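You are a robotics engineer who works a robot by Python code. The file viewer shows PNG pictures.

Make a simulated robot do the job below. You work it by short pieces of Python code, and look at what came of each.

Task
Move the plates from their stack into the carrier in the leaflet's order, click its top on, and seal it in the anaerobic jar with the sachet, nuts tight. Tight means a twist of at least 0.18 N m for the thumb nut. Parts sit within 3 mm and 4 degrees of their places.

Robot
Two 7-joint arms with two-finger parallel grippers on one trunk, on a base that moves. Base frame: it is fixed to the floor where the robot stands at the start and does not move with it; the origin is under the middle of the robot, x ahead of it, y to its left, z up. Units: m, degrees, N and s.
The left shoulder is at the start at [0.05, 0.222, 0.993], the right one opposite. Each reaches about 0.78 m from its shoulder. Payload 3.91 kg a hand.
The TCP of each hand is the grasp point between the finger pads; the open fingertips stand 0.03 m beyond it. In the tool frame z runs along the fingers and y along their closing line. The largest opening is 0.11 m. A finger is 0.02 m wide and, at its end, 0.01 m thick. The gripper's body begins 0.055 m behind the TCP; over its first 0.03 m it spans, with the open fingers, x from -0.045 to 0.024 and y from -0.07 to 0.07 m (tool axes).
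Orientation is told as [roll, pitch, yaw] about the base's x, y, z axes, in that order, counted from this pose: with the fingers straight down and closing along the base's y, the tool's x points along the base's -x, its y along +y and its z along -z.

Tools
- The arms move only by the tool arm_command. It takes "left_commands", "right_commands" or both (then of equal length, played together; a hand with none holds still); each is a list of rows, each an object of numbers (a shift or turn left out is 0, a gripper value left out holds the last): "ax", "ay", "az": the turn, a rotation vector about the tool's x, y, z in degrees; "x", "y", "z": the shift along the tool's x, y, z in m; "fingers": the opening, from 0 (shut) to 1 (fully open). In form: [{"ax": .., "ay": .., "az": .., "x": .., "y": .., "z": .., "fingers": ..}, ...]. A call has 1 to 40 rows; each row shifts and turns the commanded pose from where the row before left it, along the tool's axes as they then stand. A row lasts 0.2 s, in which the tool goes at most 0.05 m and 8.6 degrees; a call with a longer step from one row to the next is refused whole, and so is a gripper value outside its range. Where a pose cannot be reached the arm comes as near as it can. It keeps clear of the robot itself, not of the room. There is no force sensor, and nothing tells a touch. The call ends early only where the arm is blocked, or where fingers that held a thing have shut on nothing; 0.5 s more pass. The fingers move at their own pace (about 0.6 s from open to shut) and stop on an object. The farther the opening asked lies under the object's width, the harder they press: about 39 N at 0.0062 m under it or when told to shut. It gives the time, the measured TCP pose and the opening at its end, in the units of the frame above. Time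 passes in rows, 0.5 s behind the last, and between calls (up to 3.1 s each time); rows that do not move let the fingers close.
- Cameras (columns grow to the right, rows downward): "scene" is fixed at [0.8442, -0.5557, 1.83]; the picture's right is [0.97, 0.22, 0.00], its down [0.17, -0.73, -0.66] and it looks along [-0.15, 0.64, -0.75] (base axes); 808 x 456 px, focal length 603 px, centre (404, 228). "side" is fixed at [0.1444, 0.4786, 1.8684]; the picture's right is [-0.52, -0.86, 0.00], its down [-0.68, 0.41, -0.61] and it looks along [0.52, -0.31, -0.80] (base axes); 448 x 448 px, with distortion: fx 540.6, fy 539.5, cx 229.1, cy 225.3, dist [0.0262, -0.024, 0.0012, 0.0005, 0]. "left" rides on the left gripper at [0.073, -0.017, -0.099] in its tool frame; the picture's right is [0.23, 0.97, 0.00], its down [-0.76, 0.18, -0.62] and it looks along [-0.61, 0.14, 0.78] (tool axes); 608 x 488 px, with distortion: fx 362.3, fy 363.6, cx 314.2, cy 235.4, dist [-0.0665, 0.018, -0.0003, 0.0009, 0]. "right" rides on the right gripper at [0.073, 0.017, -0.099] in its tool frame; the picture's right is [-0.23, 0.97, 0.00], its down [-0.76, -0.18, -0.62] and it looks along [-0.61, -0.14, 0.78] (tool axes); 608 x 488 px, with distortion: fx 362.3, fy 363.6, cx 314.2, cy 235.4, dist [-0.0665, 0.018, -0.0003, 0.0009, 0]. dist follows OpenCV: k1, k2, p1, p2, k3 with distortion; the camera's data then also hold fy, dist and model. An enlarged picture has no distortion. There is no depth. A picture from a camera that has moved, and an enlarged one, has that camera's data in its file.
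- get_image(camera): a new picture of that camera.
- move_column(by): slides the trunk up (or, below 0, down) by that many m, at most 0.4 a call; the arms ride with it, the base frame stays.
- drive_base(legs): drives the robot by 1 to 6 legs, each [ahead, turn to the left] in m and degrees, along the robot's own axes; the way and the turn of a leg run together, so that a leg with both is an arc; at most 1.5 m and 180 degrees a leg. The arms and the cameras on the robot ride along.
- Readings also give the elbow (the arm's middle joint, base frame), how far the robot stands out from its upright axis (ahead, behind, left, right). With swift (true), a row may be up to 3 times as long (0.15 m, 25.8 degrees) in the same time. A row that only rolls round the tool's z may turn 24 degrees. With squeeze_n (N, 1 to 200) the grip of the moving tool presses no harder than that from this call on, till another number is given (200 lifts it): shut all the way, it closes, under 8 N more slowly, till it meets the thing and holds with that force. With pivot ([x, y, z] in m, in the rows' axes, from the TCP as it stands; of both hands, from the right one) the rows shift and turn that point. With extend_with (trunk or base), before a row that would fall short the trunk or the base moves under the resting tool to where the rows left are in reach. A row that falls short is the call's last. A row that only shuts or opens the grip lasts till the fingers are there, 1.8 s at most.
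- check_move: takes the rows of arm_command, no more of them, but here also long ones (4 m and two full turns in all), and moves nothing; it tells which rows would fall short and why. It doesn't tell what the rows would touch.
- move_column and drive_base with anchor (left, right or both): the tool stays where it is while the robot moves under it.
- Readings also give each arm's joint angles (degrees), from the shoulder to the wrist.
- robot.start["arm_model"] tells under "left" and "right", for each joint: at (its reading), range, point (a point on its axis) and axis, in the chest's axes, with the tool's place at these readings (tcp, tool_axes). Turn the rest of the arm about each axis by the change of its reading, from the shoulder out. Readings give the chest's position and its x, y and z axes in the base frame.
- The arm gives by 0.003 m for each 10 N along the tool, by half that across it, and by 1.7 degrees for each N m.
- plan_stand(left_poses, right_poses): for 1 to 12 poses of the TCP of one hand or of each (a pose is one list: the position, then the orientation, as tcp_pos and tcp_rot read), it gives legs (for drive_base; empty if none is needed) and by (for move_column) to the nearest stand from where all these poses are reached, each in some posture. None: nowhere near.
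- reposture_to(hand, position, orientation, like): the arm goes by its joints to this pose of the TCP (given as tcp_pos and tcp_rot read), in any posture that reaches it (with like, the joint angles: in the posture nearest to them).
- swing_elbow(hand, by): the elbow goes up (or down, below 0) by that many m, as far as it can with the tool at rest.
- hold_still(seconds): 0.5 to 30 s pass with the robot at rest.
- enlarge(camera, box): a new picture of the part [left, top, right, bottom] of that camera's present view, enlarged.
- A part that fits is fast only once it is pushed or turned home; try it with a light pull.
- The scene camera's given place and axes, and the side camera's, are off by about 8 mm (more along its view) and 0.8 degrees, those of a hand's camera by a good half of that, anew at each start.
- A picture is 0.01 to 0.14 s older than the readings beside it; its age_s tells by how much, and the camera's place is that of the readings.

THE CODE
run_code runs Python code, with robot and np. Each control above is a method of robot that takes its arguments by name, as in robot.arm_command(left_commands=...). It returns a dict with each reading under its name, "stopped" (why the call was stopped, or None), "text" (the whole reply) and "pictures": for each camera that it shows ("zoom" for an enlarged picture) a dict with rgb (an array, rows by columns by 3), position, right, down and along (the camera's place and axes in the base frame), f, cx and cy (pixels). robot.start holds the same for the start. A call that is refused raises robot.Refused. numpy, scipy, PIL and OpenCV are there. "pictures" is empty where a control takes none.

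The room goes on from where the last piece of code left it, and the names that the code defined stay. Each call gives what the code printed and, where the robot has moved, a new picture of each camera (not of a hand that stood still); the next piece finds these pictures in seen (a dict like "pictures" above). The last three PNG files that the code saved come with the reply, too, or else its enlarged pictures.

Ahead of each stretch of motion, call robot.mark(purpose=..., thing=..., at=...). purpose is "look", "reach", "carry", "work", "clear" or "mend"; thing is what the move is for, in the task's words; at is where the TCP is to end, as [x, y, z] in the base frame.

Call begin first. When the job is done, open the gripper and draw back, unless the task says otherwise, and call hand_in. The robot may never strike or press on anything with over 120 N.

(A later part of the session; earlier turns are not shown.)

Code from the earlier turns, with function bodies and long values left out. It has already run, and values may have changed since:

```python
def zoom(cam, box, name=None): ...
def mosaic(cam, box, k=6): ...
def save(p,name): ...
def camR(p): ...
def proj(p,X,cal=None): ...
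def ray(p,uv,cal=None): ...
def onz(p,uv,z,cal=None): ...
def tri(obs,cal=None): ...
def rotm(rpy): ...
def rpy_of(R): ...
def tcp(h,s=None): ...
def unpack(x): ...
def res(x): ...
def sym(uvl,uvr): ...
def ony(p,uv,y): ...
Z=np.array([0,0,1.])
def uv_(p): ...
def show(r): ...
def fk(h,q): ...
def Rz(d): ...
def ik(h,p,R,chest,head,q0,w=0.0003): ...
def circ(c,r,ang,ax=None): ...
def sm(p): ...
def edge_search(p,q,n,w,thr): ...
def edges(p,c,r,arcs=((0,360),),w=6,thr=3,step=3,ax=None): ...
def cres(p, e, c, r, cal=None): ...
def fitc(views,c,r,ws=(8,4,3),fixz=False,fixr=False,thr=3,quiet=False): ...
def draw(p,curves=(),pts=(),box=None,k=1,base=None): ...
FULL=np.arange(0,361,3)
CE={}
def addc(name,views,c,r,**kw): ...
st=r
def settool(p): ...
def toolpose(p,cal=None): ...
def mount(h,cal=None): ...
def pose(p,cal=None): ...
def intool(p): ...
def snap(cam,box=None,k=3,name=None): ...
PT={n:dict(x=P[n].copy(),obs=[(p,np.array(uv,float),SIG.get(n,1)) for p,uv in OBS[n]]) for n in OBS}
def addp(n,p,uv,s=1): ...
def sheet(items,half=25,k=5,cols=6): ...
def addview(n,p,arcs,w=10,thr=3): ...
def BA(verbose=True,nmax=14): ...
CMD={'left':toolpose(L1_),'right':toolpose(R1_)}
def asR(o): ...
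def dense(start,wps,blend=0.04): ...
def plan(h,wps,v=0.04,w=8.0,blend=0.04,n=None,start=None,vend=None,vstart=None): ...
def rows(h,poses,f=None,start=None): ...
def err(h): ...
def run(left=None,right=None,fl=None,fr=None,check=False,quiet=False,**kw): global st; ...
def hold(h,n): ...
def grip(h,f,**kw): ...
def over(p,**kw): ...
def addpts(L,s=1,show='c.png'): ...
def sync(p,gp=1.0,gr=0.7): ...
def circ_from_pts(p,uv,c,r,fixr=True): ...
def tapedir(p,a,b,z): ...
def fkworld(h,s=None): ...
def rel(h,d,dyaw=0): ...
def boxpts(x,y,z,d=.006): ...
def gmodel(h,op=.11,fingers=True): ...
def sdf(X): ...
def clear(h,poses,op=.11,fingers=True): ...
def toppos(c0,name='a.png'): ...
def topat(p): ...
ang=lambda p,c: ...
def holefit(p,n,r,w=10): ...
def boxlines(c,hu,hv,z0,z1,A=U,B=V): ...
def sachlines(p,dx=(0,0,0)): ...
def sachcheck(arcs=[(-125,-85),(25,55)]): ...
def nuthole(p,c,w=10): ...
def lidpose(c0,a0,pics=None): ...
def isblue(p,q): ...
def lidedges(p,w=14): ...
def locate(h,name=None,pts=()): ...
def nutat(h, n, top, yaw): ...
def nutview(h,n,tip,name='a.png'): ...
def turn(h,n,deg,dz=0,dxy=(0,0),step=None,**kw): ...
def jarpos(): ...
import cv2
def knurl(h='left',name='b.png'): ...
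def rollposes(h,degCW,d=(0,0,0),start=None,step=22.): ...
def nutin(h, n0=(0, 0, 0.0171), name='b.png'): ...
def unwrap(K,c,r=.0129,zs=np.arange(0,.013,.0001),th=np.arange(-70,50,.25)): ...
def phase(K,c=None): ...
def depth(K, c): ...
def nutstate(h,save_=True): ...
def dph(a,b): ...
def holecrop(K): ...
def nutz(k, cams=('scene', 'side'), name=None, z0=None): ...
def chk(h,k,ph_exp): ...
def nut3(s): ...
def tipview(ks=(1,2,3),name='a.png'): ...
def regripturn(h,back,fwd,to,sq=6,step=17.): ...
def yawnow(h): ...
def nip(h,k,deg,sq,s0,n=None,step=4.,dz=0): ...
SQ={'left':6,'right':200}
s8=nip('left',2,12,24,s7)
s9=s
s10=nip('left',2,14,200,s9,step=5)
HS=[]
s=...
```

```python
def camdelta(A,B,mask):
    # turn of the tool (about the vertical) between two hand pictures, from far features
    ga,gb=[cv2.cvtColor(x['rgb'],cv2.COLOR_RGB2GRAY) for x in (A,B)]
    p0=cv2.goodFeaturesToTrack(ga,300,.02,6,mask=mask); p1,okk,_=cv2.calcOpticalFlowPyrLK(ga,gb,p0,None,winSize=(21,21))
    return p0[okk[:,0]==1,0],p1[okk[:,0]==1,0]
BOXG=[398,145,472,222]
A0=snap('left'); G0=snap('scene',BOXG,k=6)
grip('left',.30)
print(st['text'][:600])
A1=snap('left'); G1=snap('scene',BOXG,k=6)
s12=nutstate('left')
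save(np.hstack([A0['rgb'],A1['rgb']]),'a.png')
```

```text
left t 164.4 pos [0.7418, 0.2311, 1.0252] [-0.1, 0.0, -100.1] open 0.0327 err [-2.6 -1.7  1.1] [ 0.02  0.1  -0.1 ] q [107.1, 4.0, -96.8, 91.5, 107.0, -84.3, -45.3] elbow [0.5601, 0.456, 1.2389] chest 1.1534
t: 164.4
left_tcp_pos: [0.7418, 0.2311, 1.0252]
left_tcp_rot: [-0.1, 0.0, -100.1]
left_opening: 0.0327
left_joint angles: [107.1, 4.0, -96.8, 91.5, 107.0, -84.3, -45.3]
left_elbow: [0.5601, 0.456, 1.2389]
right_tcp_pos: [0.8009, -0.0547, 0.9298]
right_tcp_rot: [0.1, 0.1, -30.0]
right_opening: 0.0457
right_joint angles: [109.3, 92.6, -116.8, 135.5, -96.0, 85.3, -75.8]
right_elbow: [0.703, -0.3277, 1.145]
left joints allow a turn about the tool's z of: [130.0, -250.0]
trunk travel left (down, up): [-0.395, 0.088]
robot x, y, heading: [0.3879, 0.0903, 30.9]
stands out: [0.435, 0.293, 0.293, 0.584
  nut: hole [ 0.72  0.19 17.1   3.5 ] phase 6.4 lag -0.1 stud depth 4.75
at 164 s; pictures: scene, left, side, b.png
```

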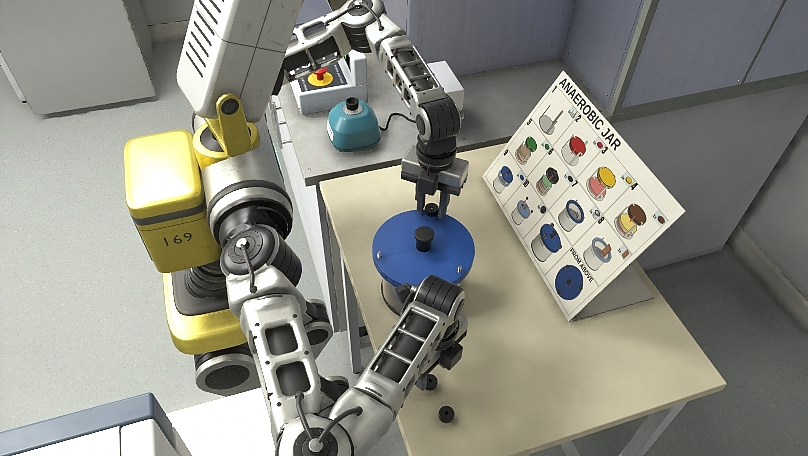

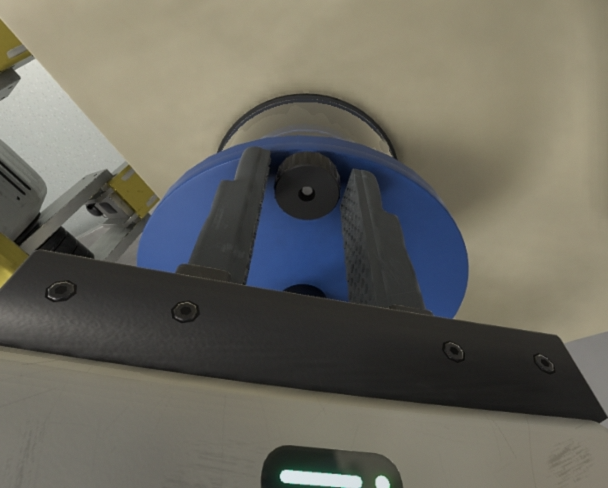

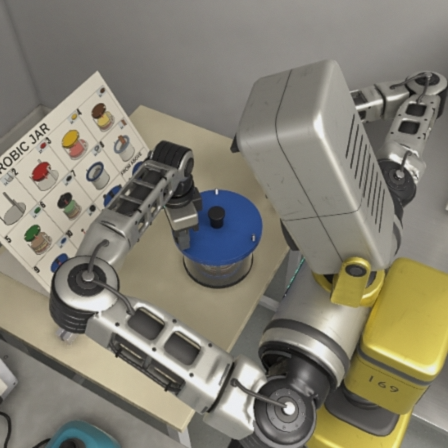

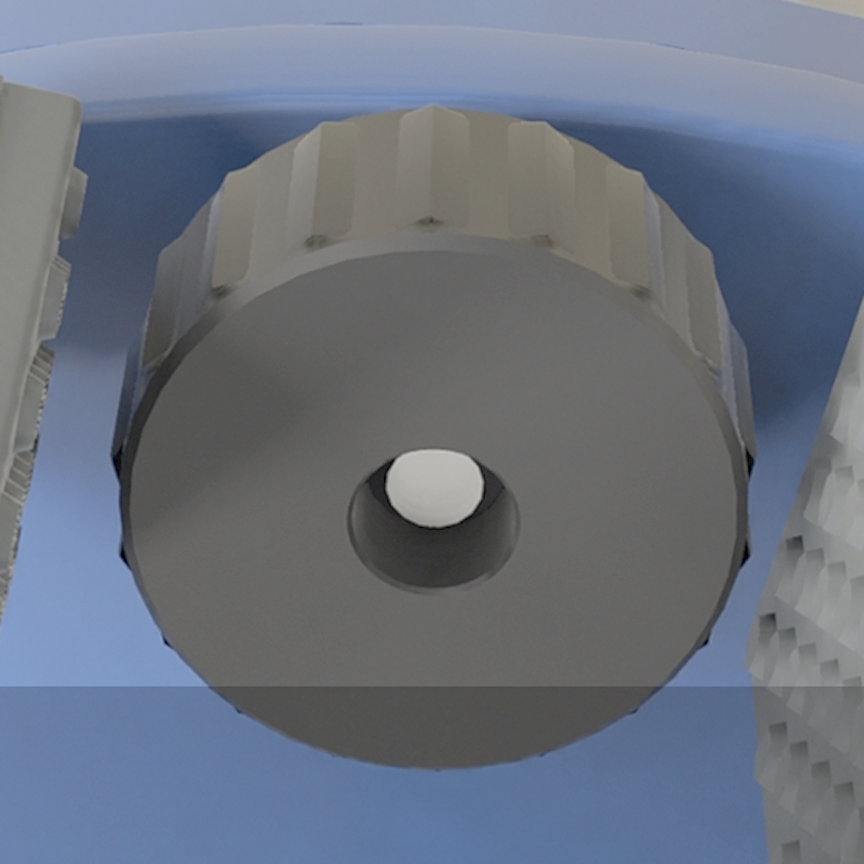

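```python
SQ['left']=None
s13=nip('left',2,7,200,s12,step=3.5)
```

```text
lid moved mm [-0.44  0.18] 76 54
left t 166.0 pos [0.7418, 0.2307, 1.0254] [0.2, -0.4, -106.8] open 0.0245 err [-2.6 -2.1  1.3] [-0.44 -0.08  0.2 ] q [106.3, 4.3, -95.9, 91.6, 106.4, -84.8, -51.8] elbow [0.5602, 0.4578, 1.2343] chest 1.1534
  nut: hole [ 1.28  0.04 17.1   3.49] phase 19.8 lag 0.2 stud depth 4.75
lid moved mm [-0.44  0.17] 78 54
  nut top over lid {'scene': (18.65, 6.57), 'side': (23.95, 2.0)}
  asked 7  lag -0.10->0.20  slip -6.6  jar turned CW 0.00  J7 -6.5
at 166 s; pictures: scene, left, side, b.png, a.png
```

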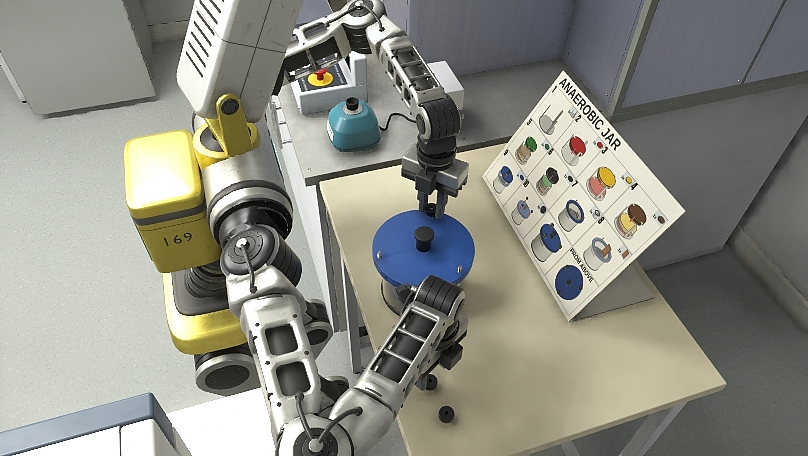

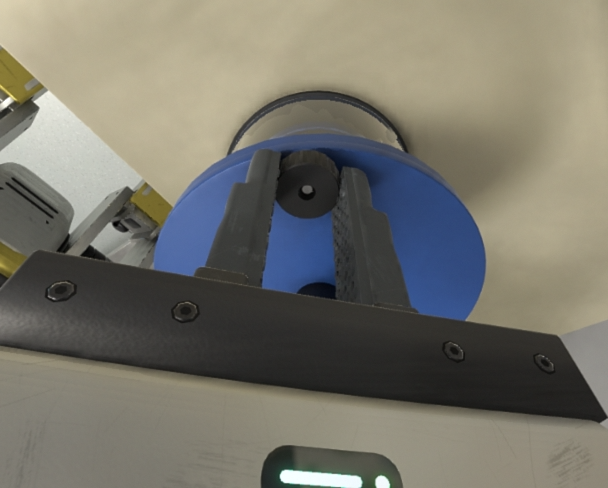

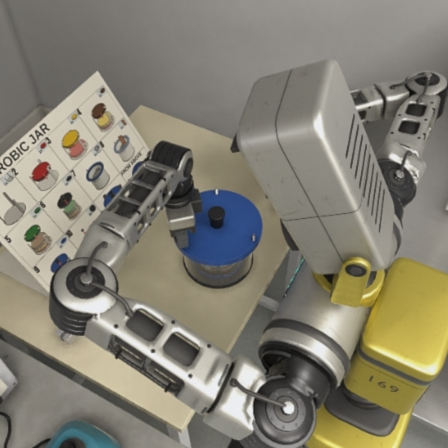

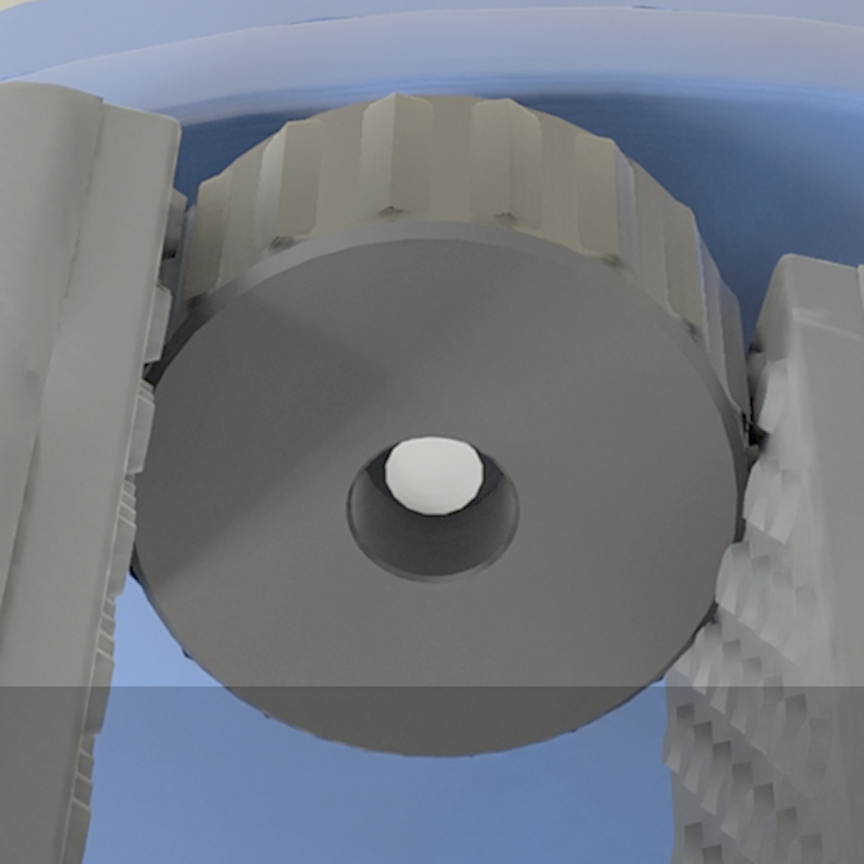

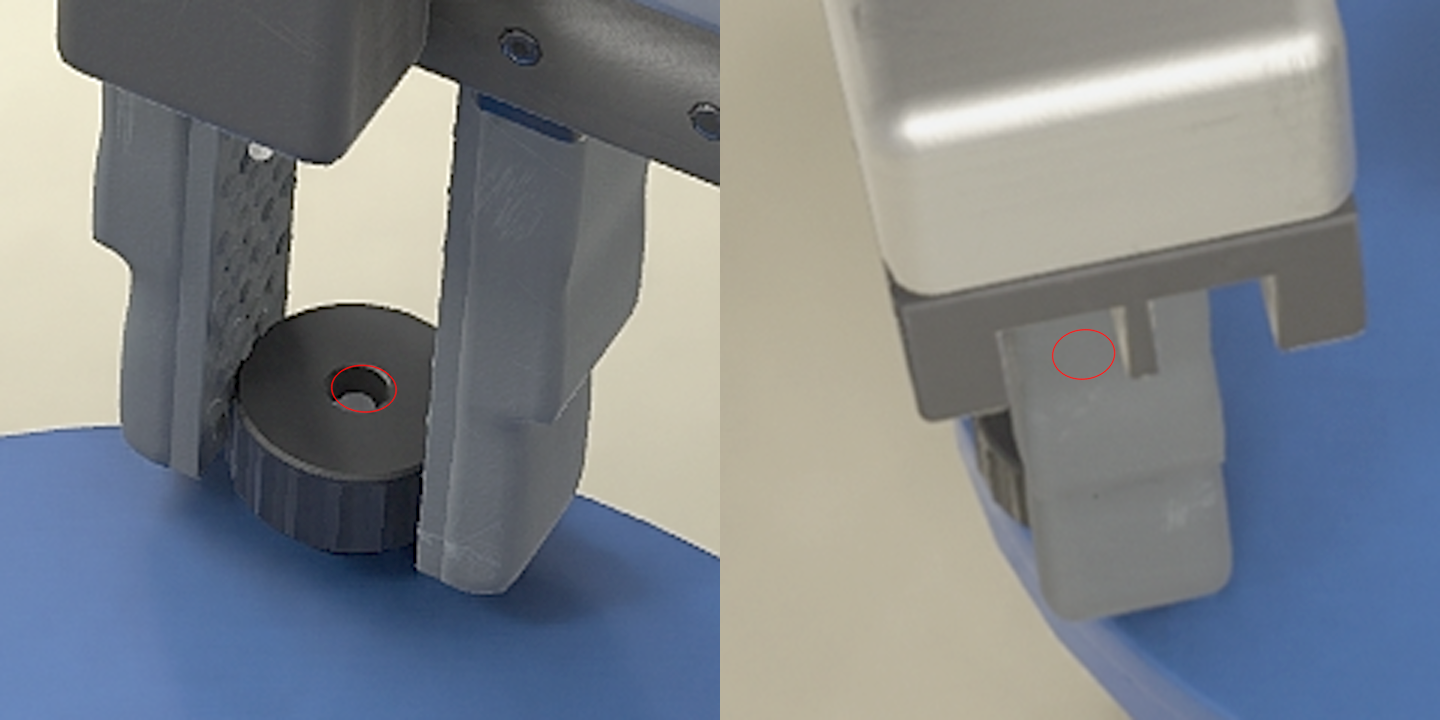

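```python
PARK=np.array([.655,.375,1.12])
robot.mark(purpose='clear',thing='thumb nut',at=PARK.tolist())
c=CMD['left']
ps=[c]+plan('left',[(c[0]+Z*.06,-107,.03),(PARK,-80)])
run(left=ps,fl={0:.45},check=True)
run(left=ps,fl={0:.45})
Rp=snap('right'); a,R=toolpose(Rp); X=PT['nutA']['x']
print('nut A in tool',np.round(R.T@(X-a)*1000,2),'tool-cmd',np.round((a-CMD['right'][0])*1000,2))
q=nuthole(Rp,X); print(q,proj(Rp,X), np.round((onz(Rp,q,X[2])-a)*1000,2))
nutz(2); jarpos()
```

```text
11 rows: every row is in reach
left t 169.4 pos [0.653, 0.3759, 1.1211] [0.0, -0.2, -80.5] open 0.0495 err [-2.   0.9  1.1] [-0.2  -0.03 -0.5 ] q [117.8, 35.1, -91.9, 107.6, 116.1, -96.2, -37.6] elbow [0.4321, 0.5574, 1.273] chest 1.1522
nut A in tool [ 1.02  0.03 52.9 ] tool-cmd [ 0.93 -0.41 -0.26]
hole r 0.00336 120
[971.7093 444.8106] [968.7216 443.787 ] [ -0.44   0.84 -52.9 ]
  nut top over lid {'scene': (18.65, 6.01), 'side': (17.7, 1.12)}
lid moved mm [-0.42  0.19] 85 92
at 169 s; pictures: scene, left, side, 1657_zoom.png, 1658_zoom.png, 1659_zoom.png
```

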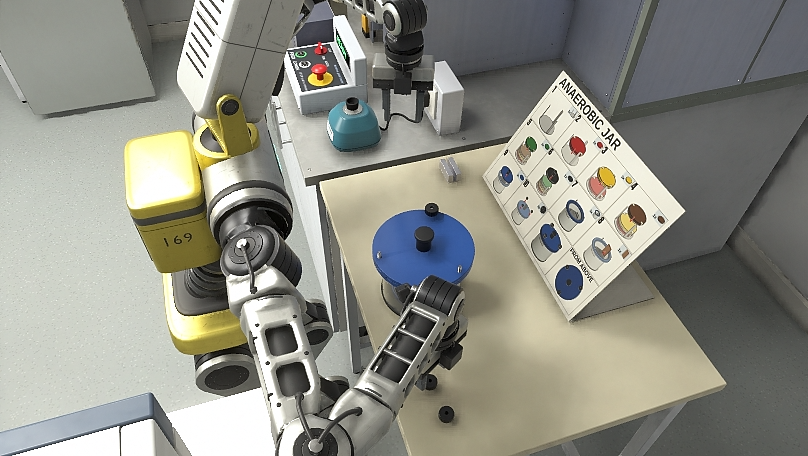

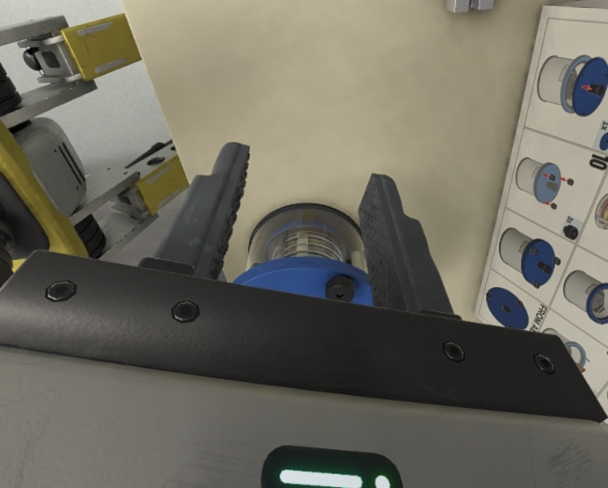

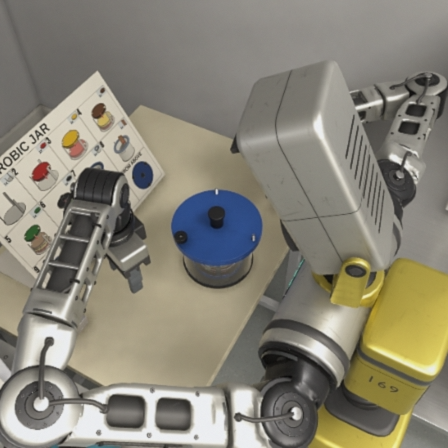

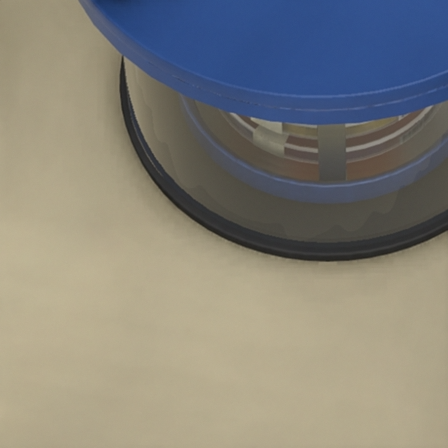

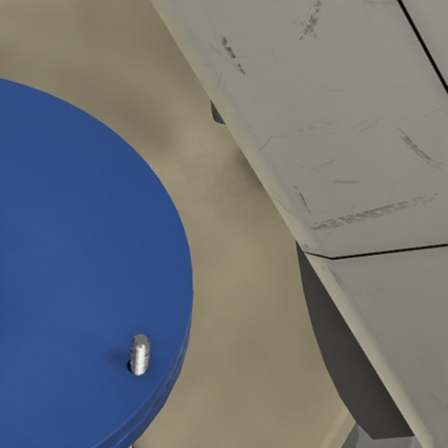

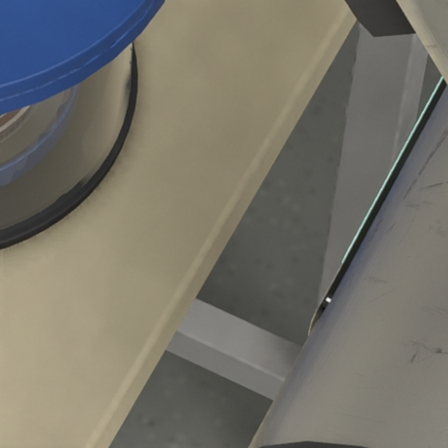

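```python
def tipfit(k):
    T=PT['tip%d'%k]['x']; out=[]
    for cam in('scene','side'):
        ref=dict(robot.start['pictures'][cam],cam=cam); q=proj(ref,T); Q=snap(cam,[int(q[0])-12,int(q[1])-12,int(q[0])+12,int(q[1])+12],k=6)
        out.append(Q)
    return out
TQ={k:tipfit(k) for k in (1,2,3)}
save(np.vstack([np.hstack([draw(TQ[k][i],[circ(PT['tip%d'%k]['x'],.0021,FULL),circ(PT['tip%d'%k]['x']-Z*.0153,.003,FULL)],k=4)[140:520,100:480] for k in (1,2,3)]) for i in (0,1)]),'a.png')
```

```text
at 169 s; pictures: a.png
```

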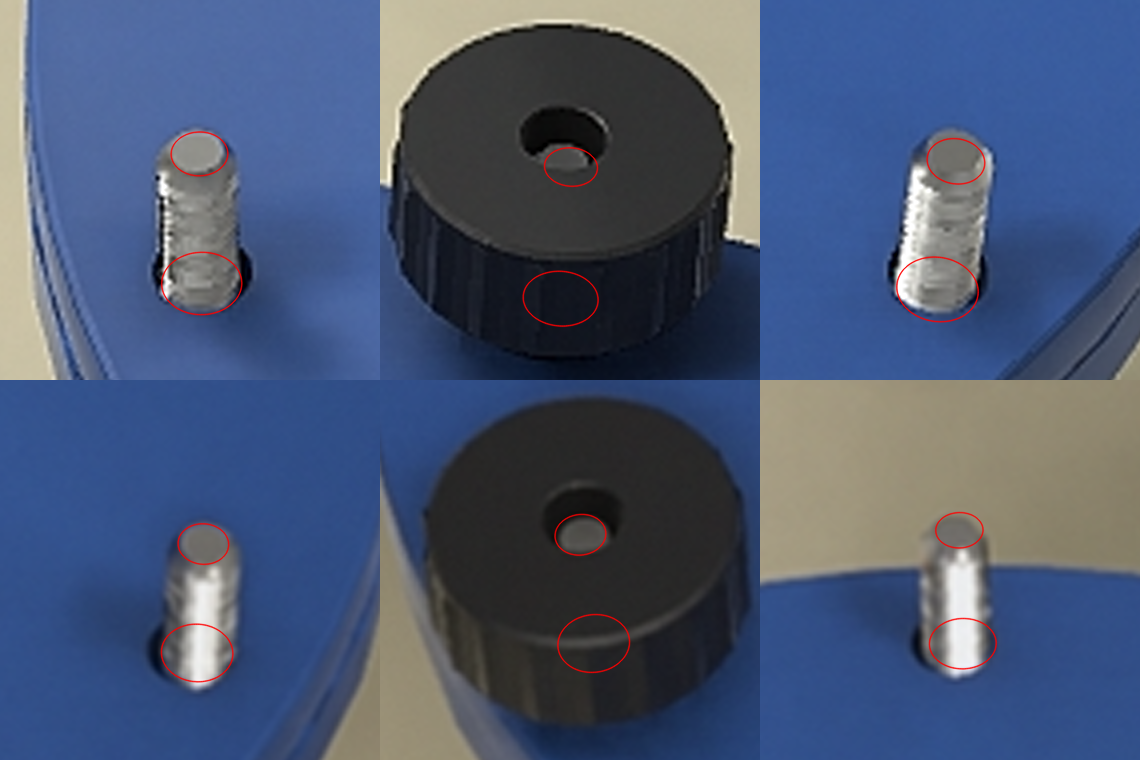

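```python
for k,d in ((1,(-.1,.05)),(2,(-.5,.2)),(3,(-.1,.3))): PT['tip%d'%k]['x']=PT['tip%d'%k]['x']+np.array([d[0],d[1],0])/1000
LID0=CE['lidJ']['x'].copy(); CE['lidJ']['x']=LID0+np.array([-.00043,.00018,0,0])
Xa=onz(Rp,q,X[2]); d=Xa+Z*.0165-a
goal=CMD['right'][0]+d; print(goal,d)
robot.mark(purpose='reach',thing='thumb nut',at=goal.tolist())
ps=plan('right',[(goal,-30)],v=.02); print(len(ps),clear('right',ps,.046))
ps=ps+[ps[-1]]
run(right=ps,fr={len(ps)-1:0},squeeze_n=200)
KBOX=[278,140,368,230]
KR=knurl('right'); y,E=fitc([(intool(KR),[(0,360)])],[0,0,.0165],.0035,ws=(30,10,5),fixz=True,thr=1,quiet=True); print(np.round(y*1000,2))
```

```text
[ 0.8    -0.0535  0.8936] [-0.0004  0.0008 -0.0364]
{'leaflet': 226, 'flange': 26, 'stud': 89, 'table': 5}
4 None
right t 171.5 pos [0.7997, -0.0526, 0.8933] [0.0, 0.2, -30.0] open 0.0248 err [-0.3  0.9 -0.3] [ 0.1   0.17 -0.  ] q [103.8, 90.4, -120.4, 134.0, -101.7, 78.2, -74.3] elbow [0.7113, -0.3208, 1.1466] chest 1.1522
[-1.47 -0.27 16.5   3.39]
at 172 s; pictures: scene, right, side, b.png
```

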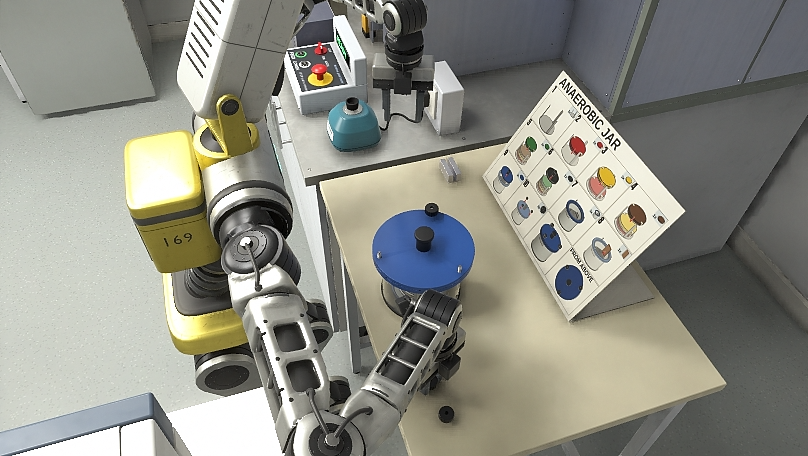

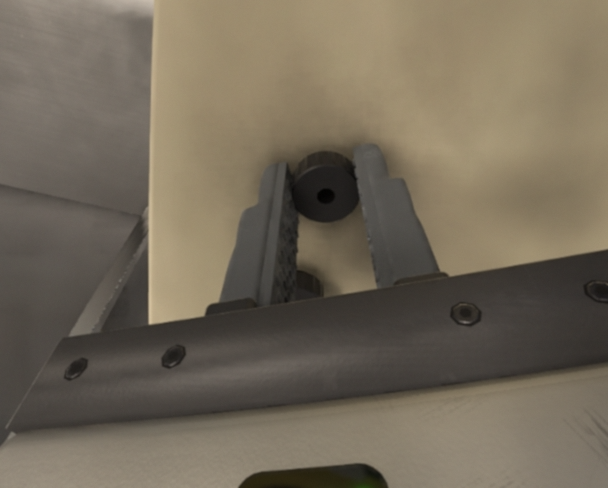

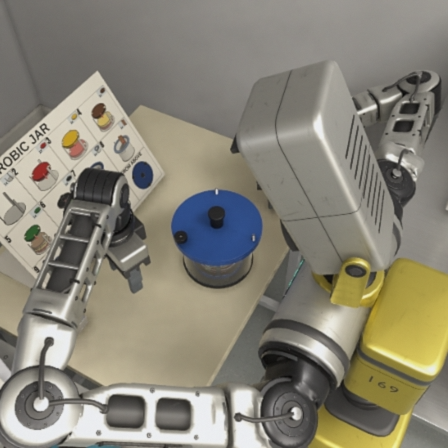

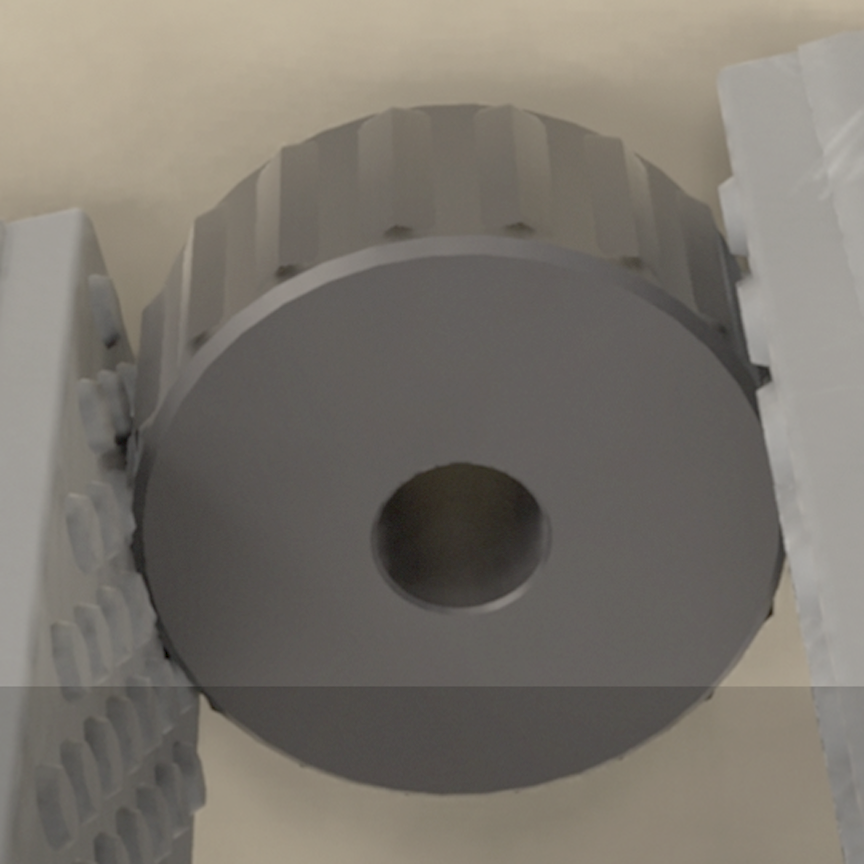

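```python
nR=y[:3].copy(); T3=PT['tip3']['x']
def overstud(T,n,yaw,dz): R=asR(yaw); return T+Z*dz-R@n
c=CMD['right']
for yaw in (65,75,85):
    hov=overstud(T3,nR,yaw,.030)
    ps=plan('right',[(np.array([c[0][0]+.004,c[0][1]+.005,1.075]),15,.07),(np.array([hov[0],hov[1],1.085]),yaw,.03),(hov,yaw)])
    clear('right',ps,.025); run(right=ps,check=True)
print(hov)
```

```text
{'leaflet': 232, 'flange': 31, 'stud': 20, 'table': 15}
17 rows: every row is in reach
{'leaflet': 230, 'flange': 32, 'stud': 20, 'table': 15}
18 rows: every row is in reach
{'leaflet': 228, 'flange': 32, 'stud': 20, 'table': 15}
19 rows: every row is in reach
[0.8171 0.1049 1.0503]
at 172 s; pictures: scene, side
```

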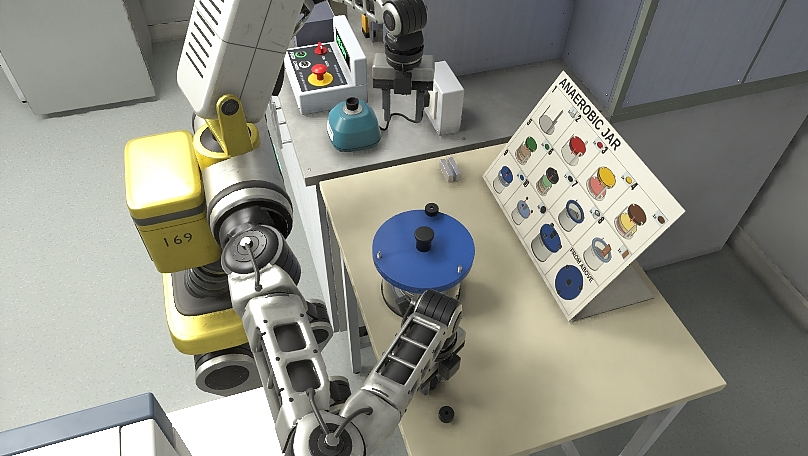

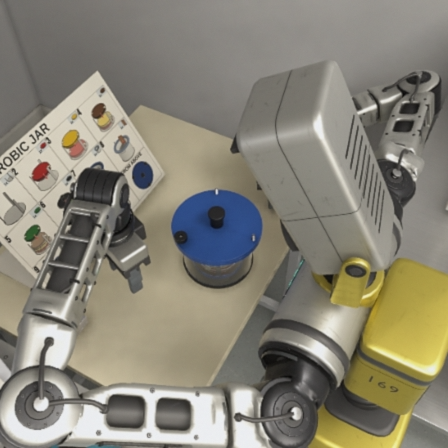

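```python
yaw=68; hov=overstud(T3,nR,yaw,.024)
robot.mark(purpose='carry',thing='thumb nut',at=overstud(T3,nR,yaw,.0073)[0].tolist())
ps=plan('right',[(np.array([c[0][0]+.004,c[0][1]+.005,1.072]),15,.07),(np.array([hov[0][0],hov[0][1],1.078]),yaw,.025),(hov[0],yaw)]) if isinstance(hov,tuple) else None
if ps is None:
    ps=plan('right',[(np.array([c[0][0]+.004,c[0][1]+.005,1.072]),15,.07),(np.array([hov[0],hov[1],1.078]),yaw,.025),(hov,yaw)])
```

```text
at 172 s; pictures: none, as the robot has not moved
```

```python
robot.mark(purpose='carry',thing='thumb nut',at=overstud(T3,nR,yaw,.0073).tolist())
clear('right',ps,.025)
run(right=ps)
KR=knurl('right'); y,E=fitc([(intool(KR),[(0,360)])],[0,0,.0165],.0035,ws=(30,10,5),fixz=True,thr=1,quiet=True); print(np.round(y*1000,2)); nR=y[:3].copy()
p,w=nutview('right',nR,'tip3')
```

```text
{'leaflet': 228, 'flange': 32, 'stud': 15, 'table': 15}
right t 175.3 pos [0.8155, 0.1054, 1.0459] [-0.1, -0.2, 67.8] open 0.0248 err [-1.2  0.3  1.6] [ 0.15 -0.17 -0.2 ] q [114.2, 54.9, -101.9, 118.4, -74.2, 90.5, -154.8] elbow [0.8103, -0.1831, 1.2258] chest 1.1531
[-1.49 -0.23 16.5   3.39]
rim pts 8 corr [ 0.26 -0.54 -0.84] [-0.02 -0.01  0.  ] med 0.09
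nut top - tip (mm) [ 0.   -0.09 24.01] nut top over lid 39.29 tool-cmd [-0.01 -0.18  0.  ] [ 0.19 -0.15 -0.17]
at 175 s; pictures: scene, right, side, b.png, a.png
```

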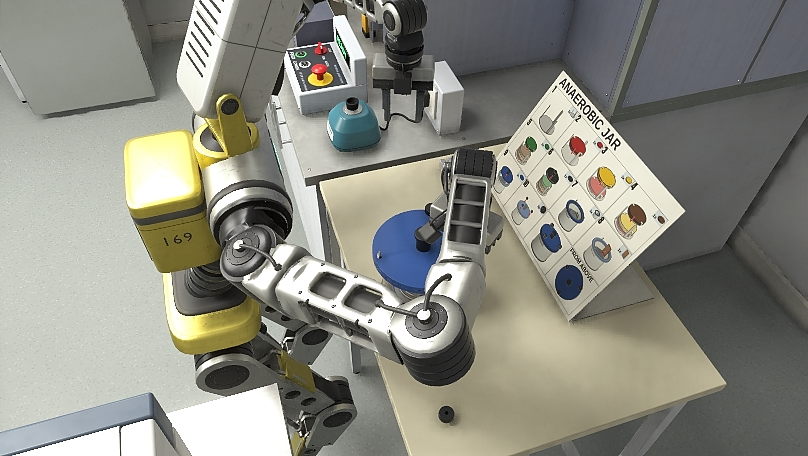

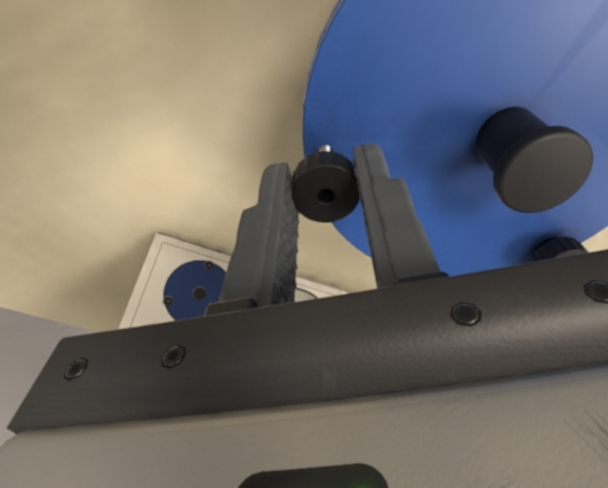

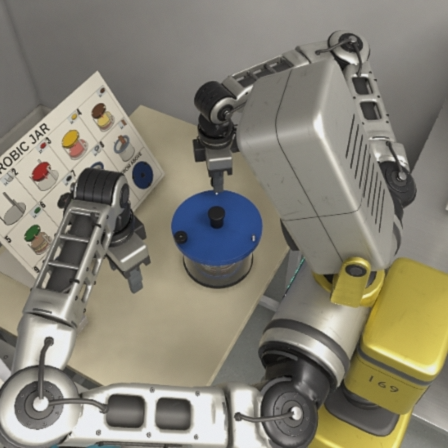

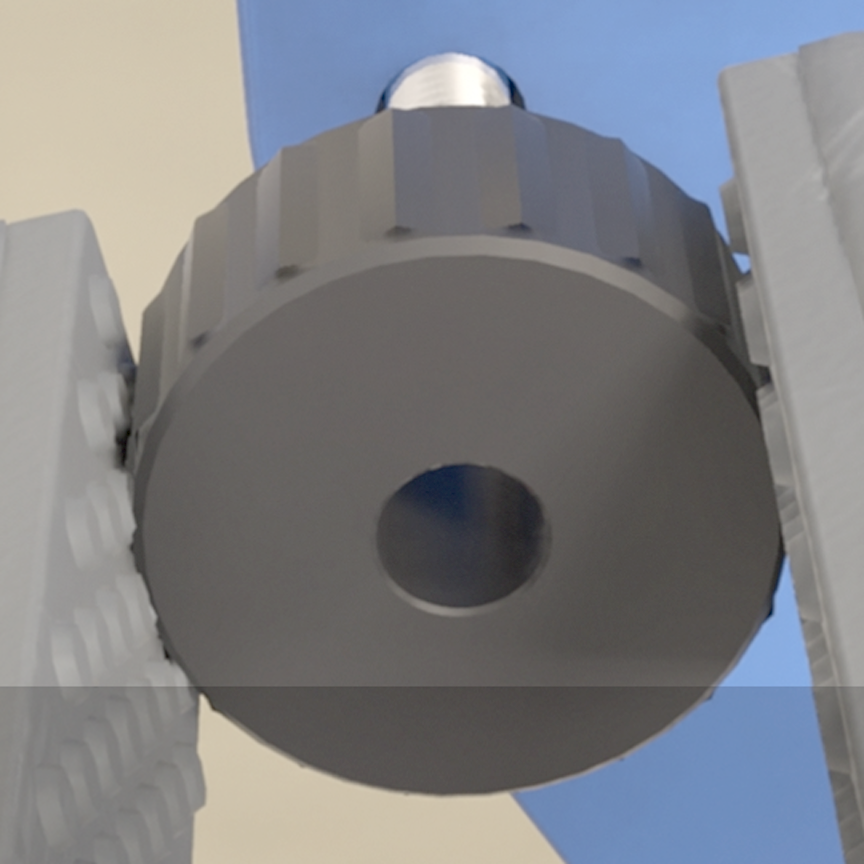

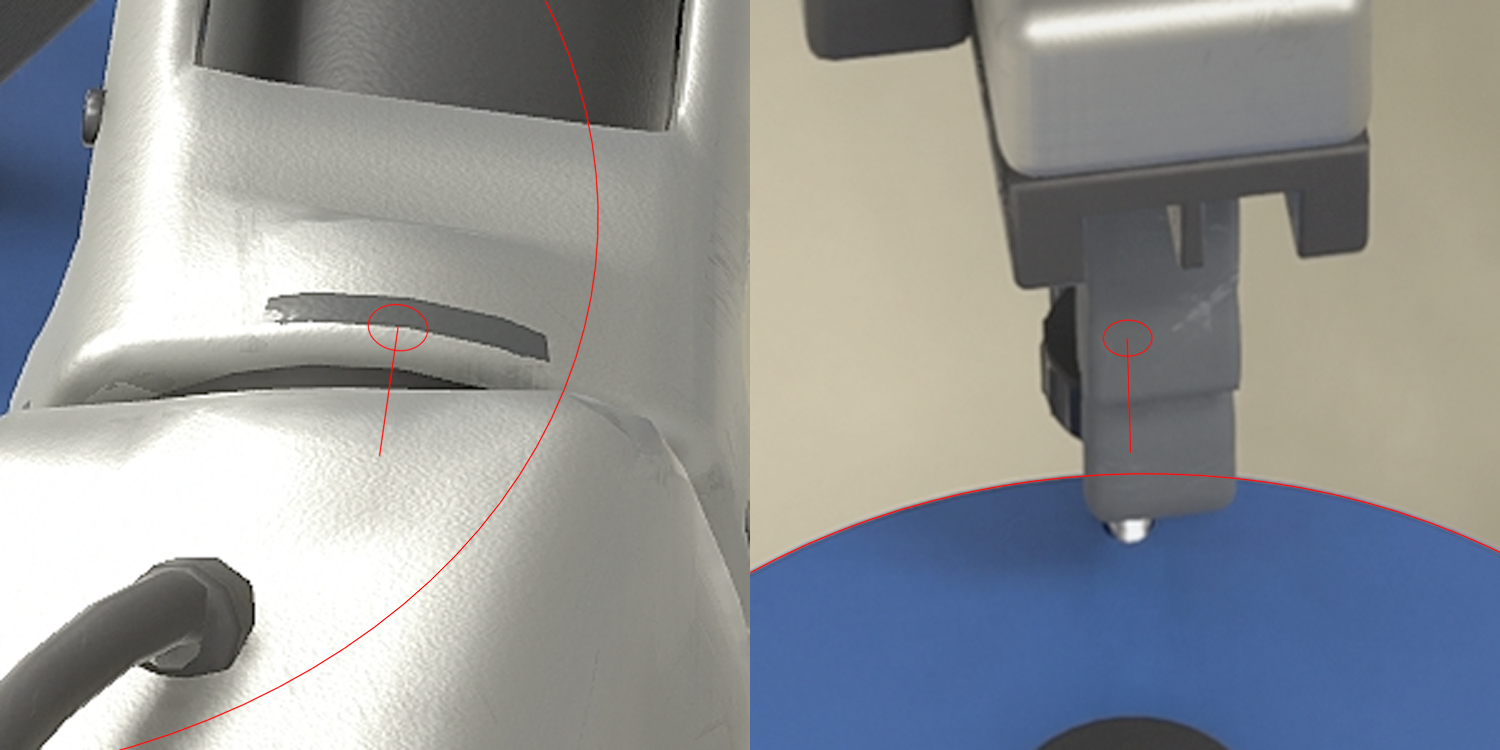

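```python
def aligncheck(h,n,k,w):
    T=PT['tip%d'%k]['x']; K=knurl(h); Kt=intool(K); hl=w[2]-CE['lidJ']['x'][2]
    a,R=toolpose(K); dn=R.T@(-Z)
    im=draw(Kt,[circ(n+dn*hl,.003,FULL),circ(n,.0034,FULL),circ(n+np.array([0,0,.0113]),.0125,FULL)],k=1.6)
    save((255*(im/255.)**.6).astype(np.uint8),'b.png')
    ims=[]
    for cam in('scene','side'):
        ref=dict(robot.start['pictures'][cam],cam=cam); q=proj(ref,T); Q=snap(cam,[int(q[0])-15,int(q[1])-20,int(q[0])+15,int(q[1])+10],k=6)
        ims.append(draw(Q,[circ(w-Z*.0007,.0125,FULL),circ(w-Z*.0113,.0125,FULL),circ(T-Z*.0153,.003,FULL)],k=4))
    im=np.hstack(ims); save((255*(im/255.)**.7).astype(np.uint8),'a.png')
aligncheck('right',nR,3,w)
```

```text
at 175 s; pictures: b.png, a.png
```

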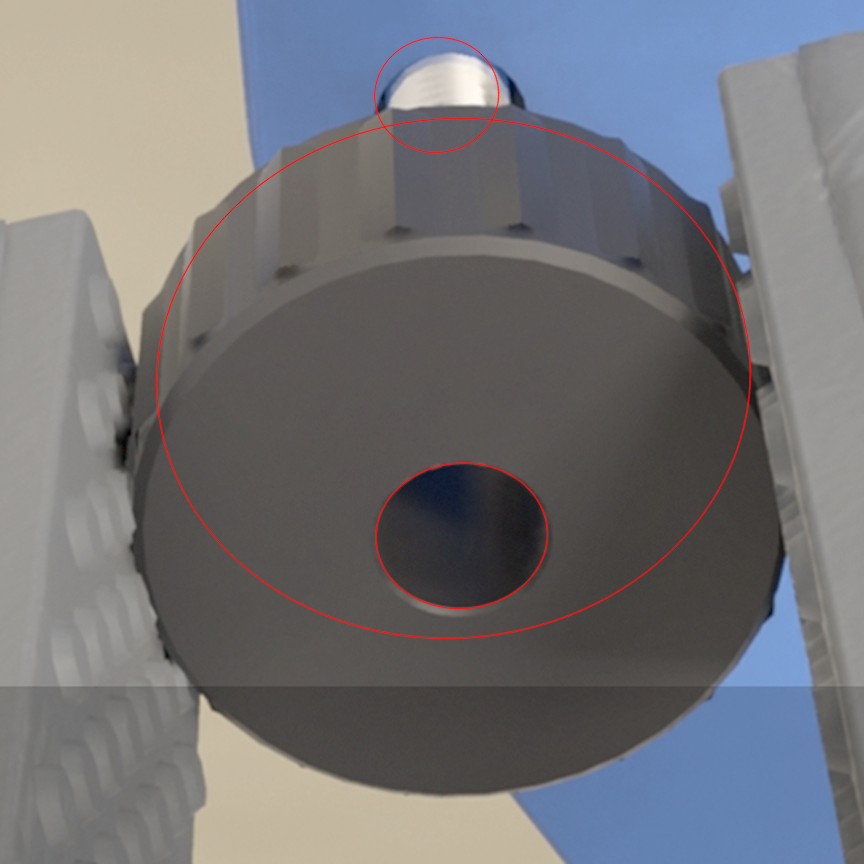

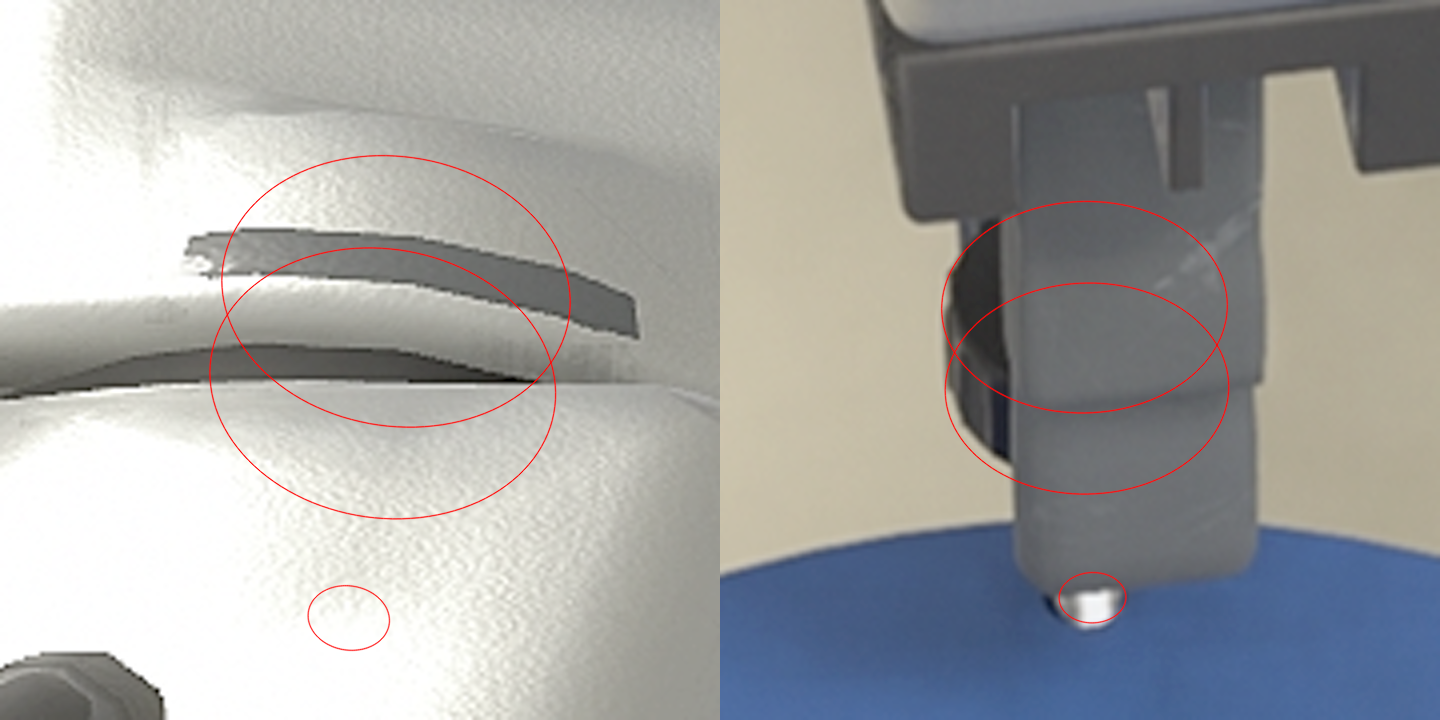

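```python
c=CMD['right']; dxy=c[1]@np.array([-.00085,.00045,0])
run(right=[(c[0]+dxy-Z*.003,c[1]),(c[0]+dxy-Z*.007,c[1]),(c[0]+dxy-Z*.0105,c[1])])
p,w=nutview('right',nR,'tip3')
if w[2]-T3[2]<.0152:
    c=CMD['right']; dz=w[2]-T3[2]-.0073+.002
    run(right=[(c[0]-Z*dz*f,c[1]) for f in (.45,.8,1)])
    p,w=nutview('right',nR,'tip3')
r0=nutstate('right')
```

```text
right t 176.4 pos [0.8168, 0.1056, 1.0353] [-0.1, -0.2, 67.8] open 0.0248 err [ 0.2 -0.4  1.5] [ 0.15 -0.17 -0.2 ] q [112.9, 54.7, -102.4, 118.7, -75.7, 89.2, -154.5] elbow [0.8095, -0.1826, 1.2229] chest 1.1531
rim pts 9 corr [-0.93  0.07 -0.18] [-0.    0.01  0.  ] med 0.16
nut top - tip (mm) [ 0.17  0.84 14.13] nut top over lid 29.41 tool-cmd [ 0.26 -0.2   0.62] [ 0.17 -0.14 -0.18]
right t 177.1 pos [0.817, 0.1045, 1.0279] [0.0, -0.2, 67.8] open 0.0248 err [ 0.4 -1.5  2.9] [ 0.19 -0.08 -0.2 ] q [111.9, 55.0, -102.8, 119.0, -76.6, 88.5, -154.5] elbow [0.814, -0.183, 1.2201] chest 1.1532
rim pts 12 corr [-0.46  0.13 -0.06] [0. 0. 0.] med 0.14
nut top - tip (mm) [0.13 0.52 6.31] nut top over lid 21.6 tool-cmd [ 0.24 -0.53  1.64] [ 0.22 -0.07 -0.17]
  nut: hole [-1.89 -0.28 17.1   3.41] phase 1.6 lag -0.2 stud depth 8.5
at 177 s; pictures: scene, right, side, a.png, b.png
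```

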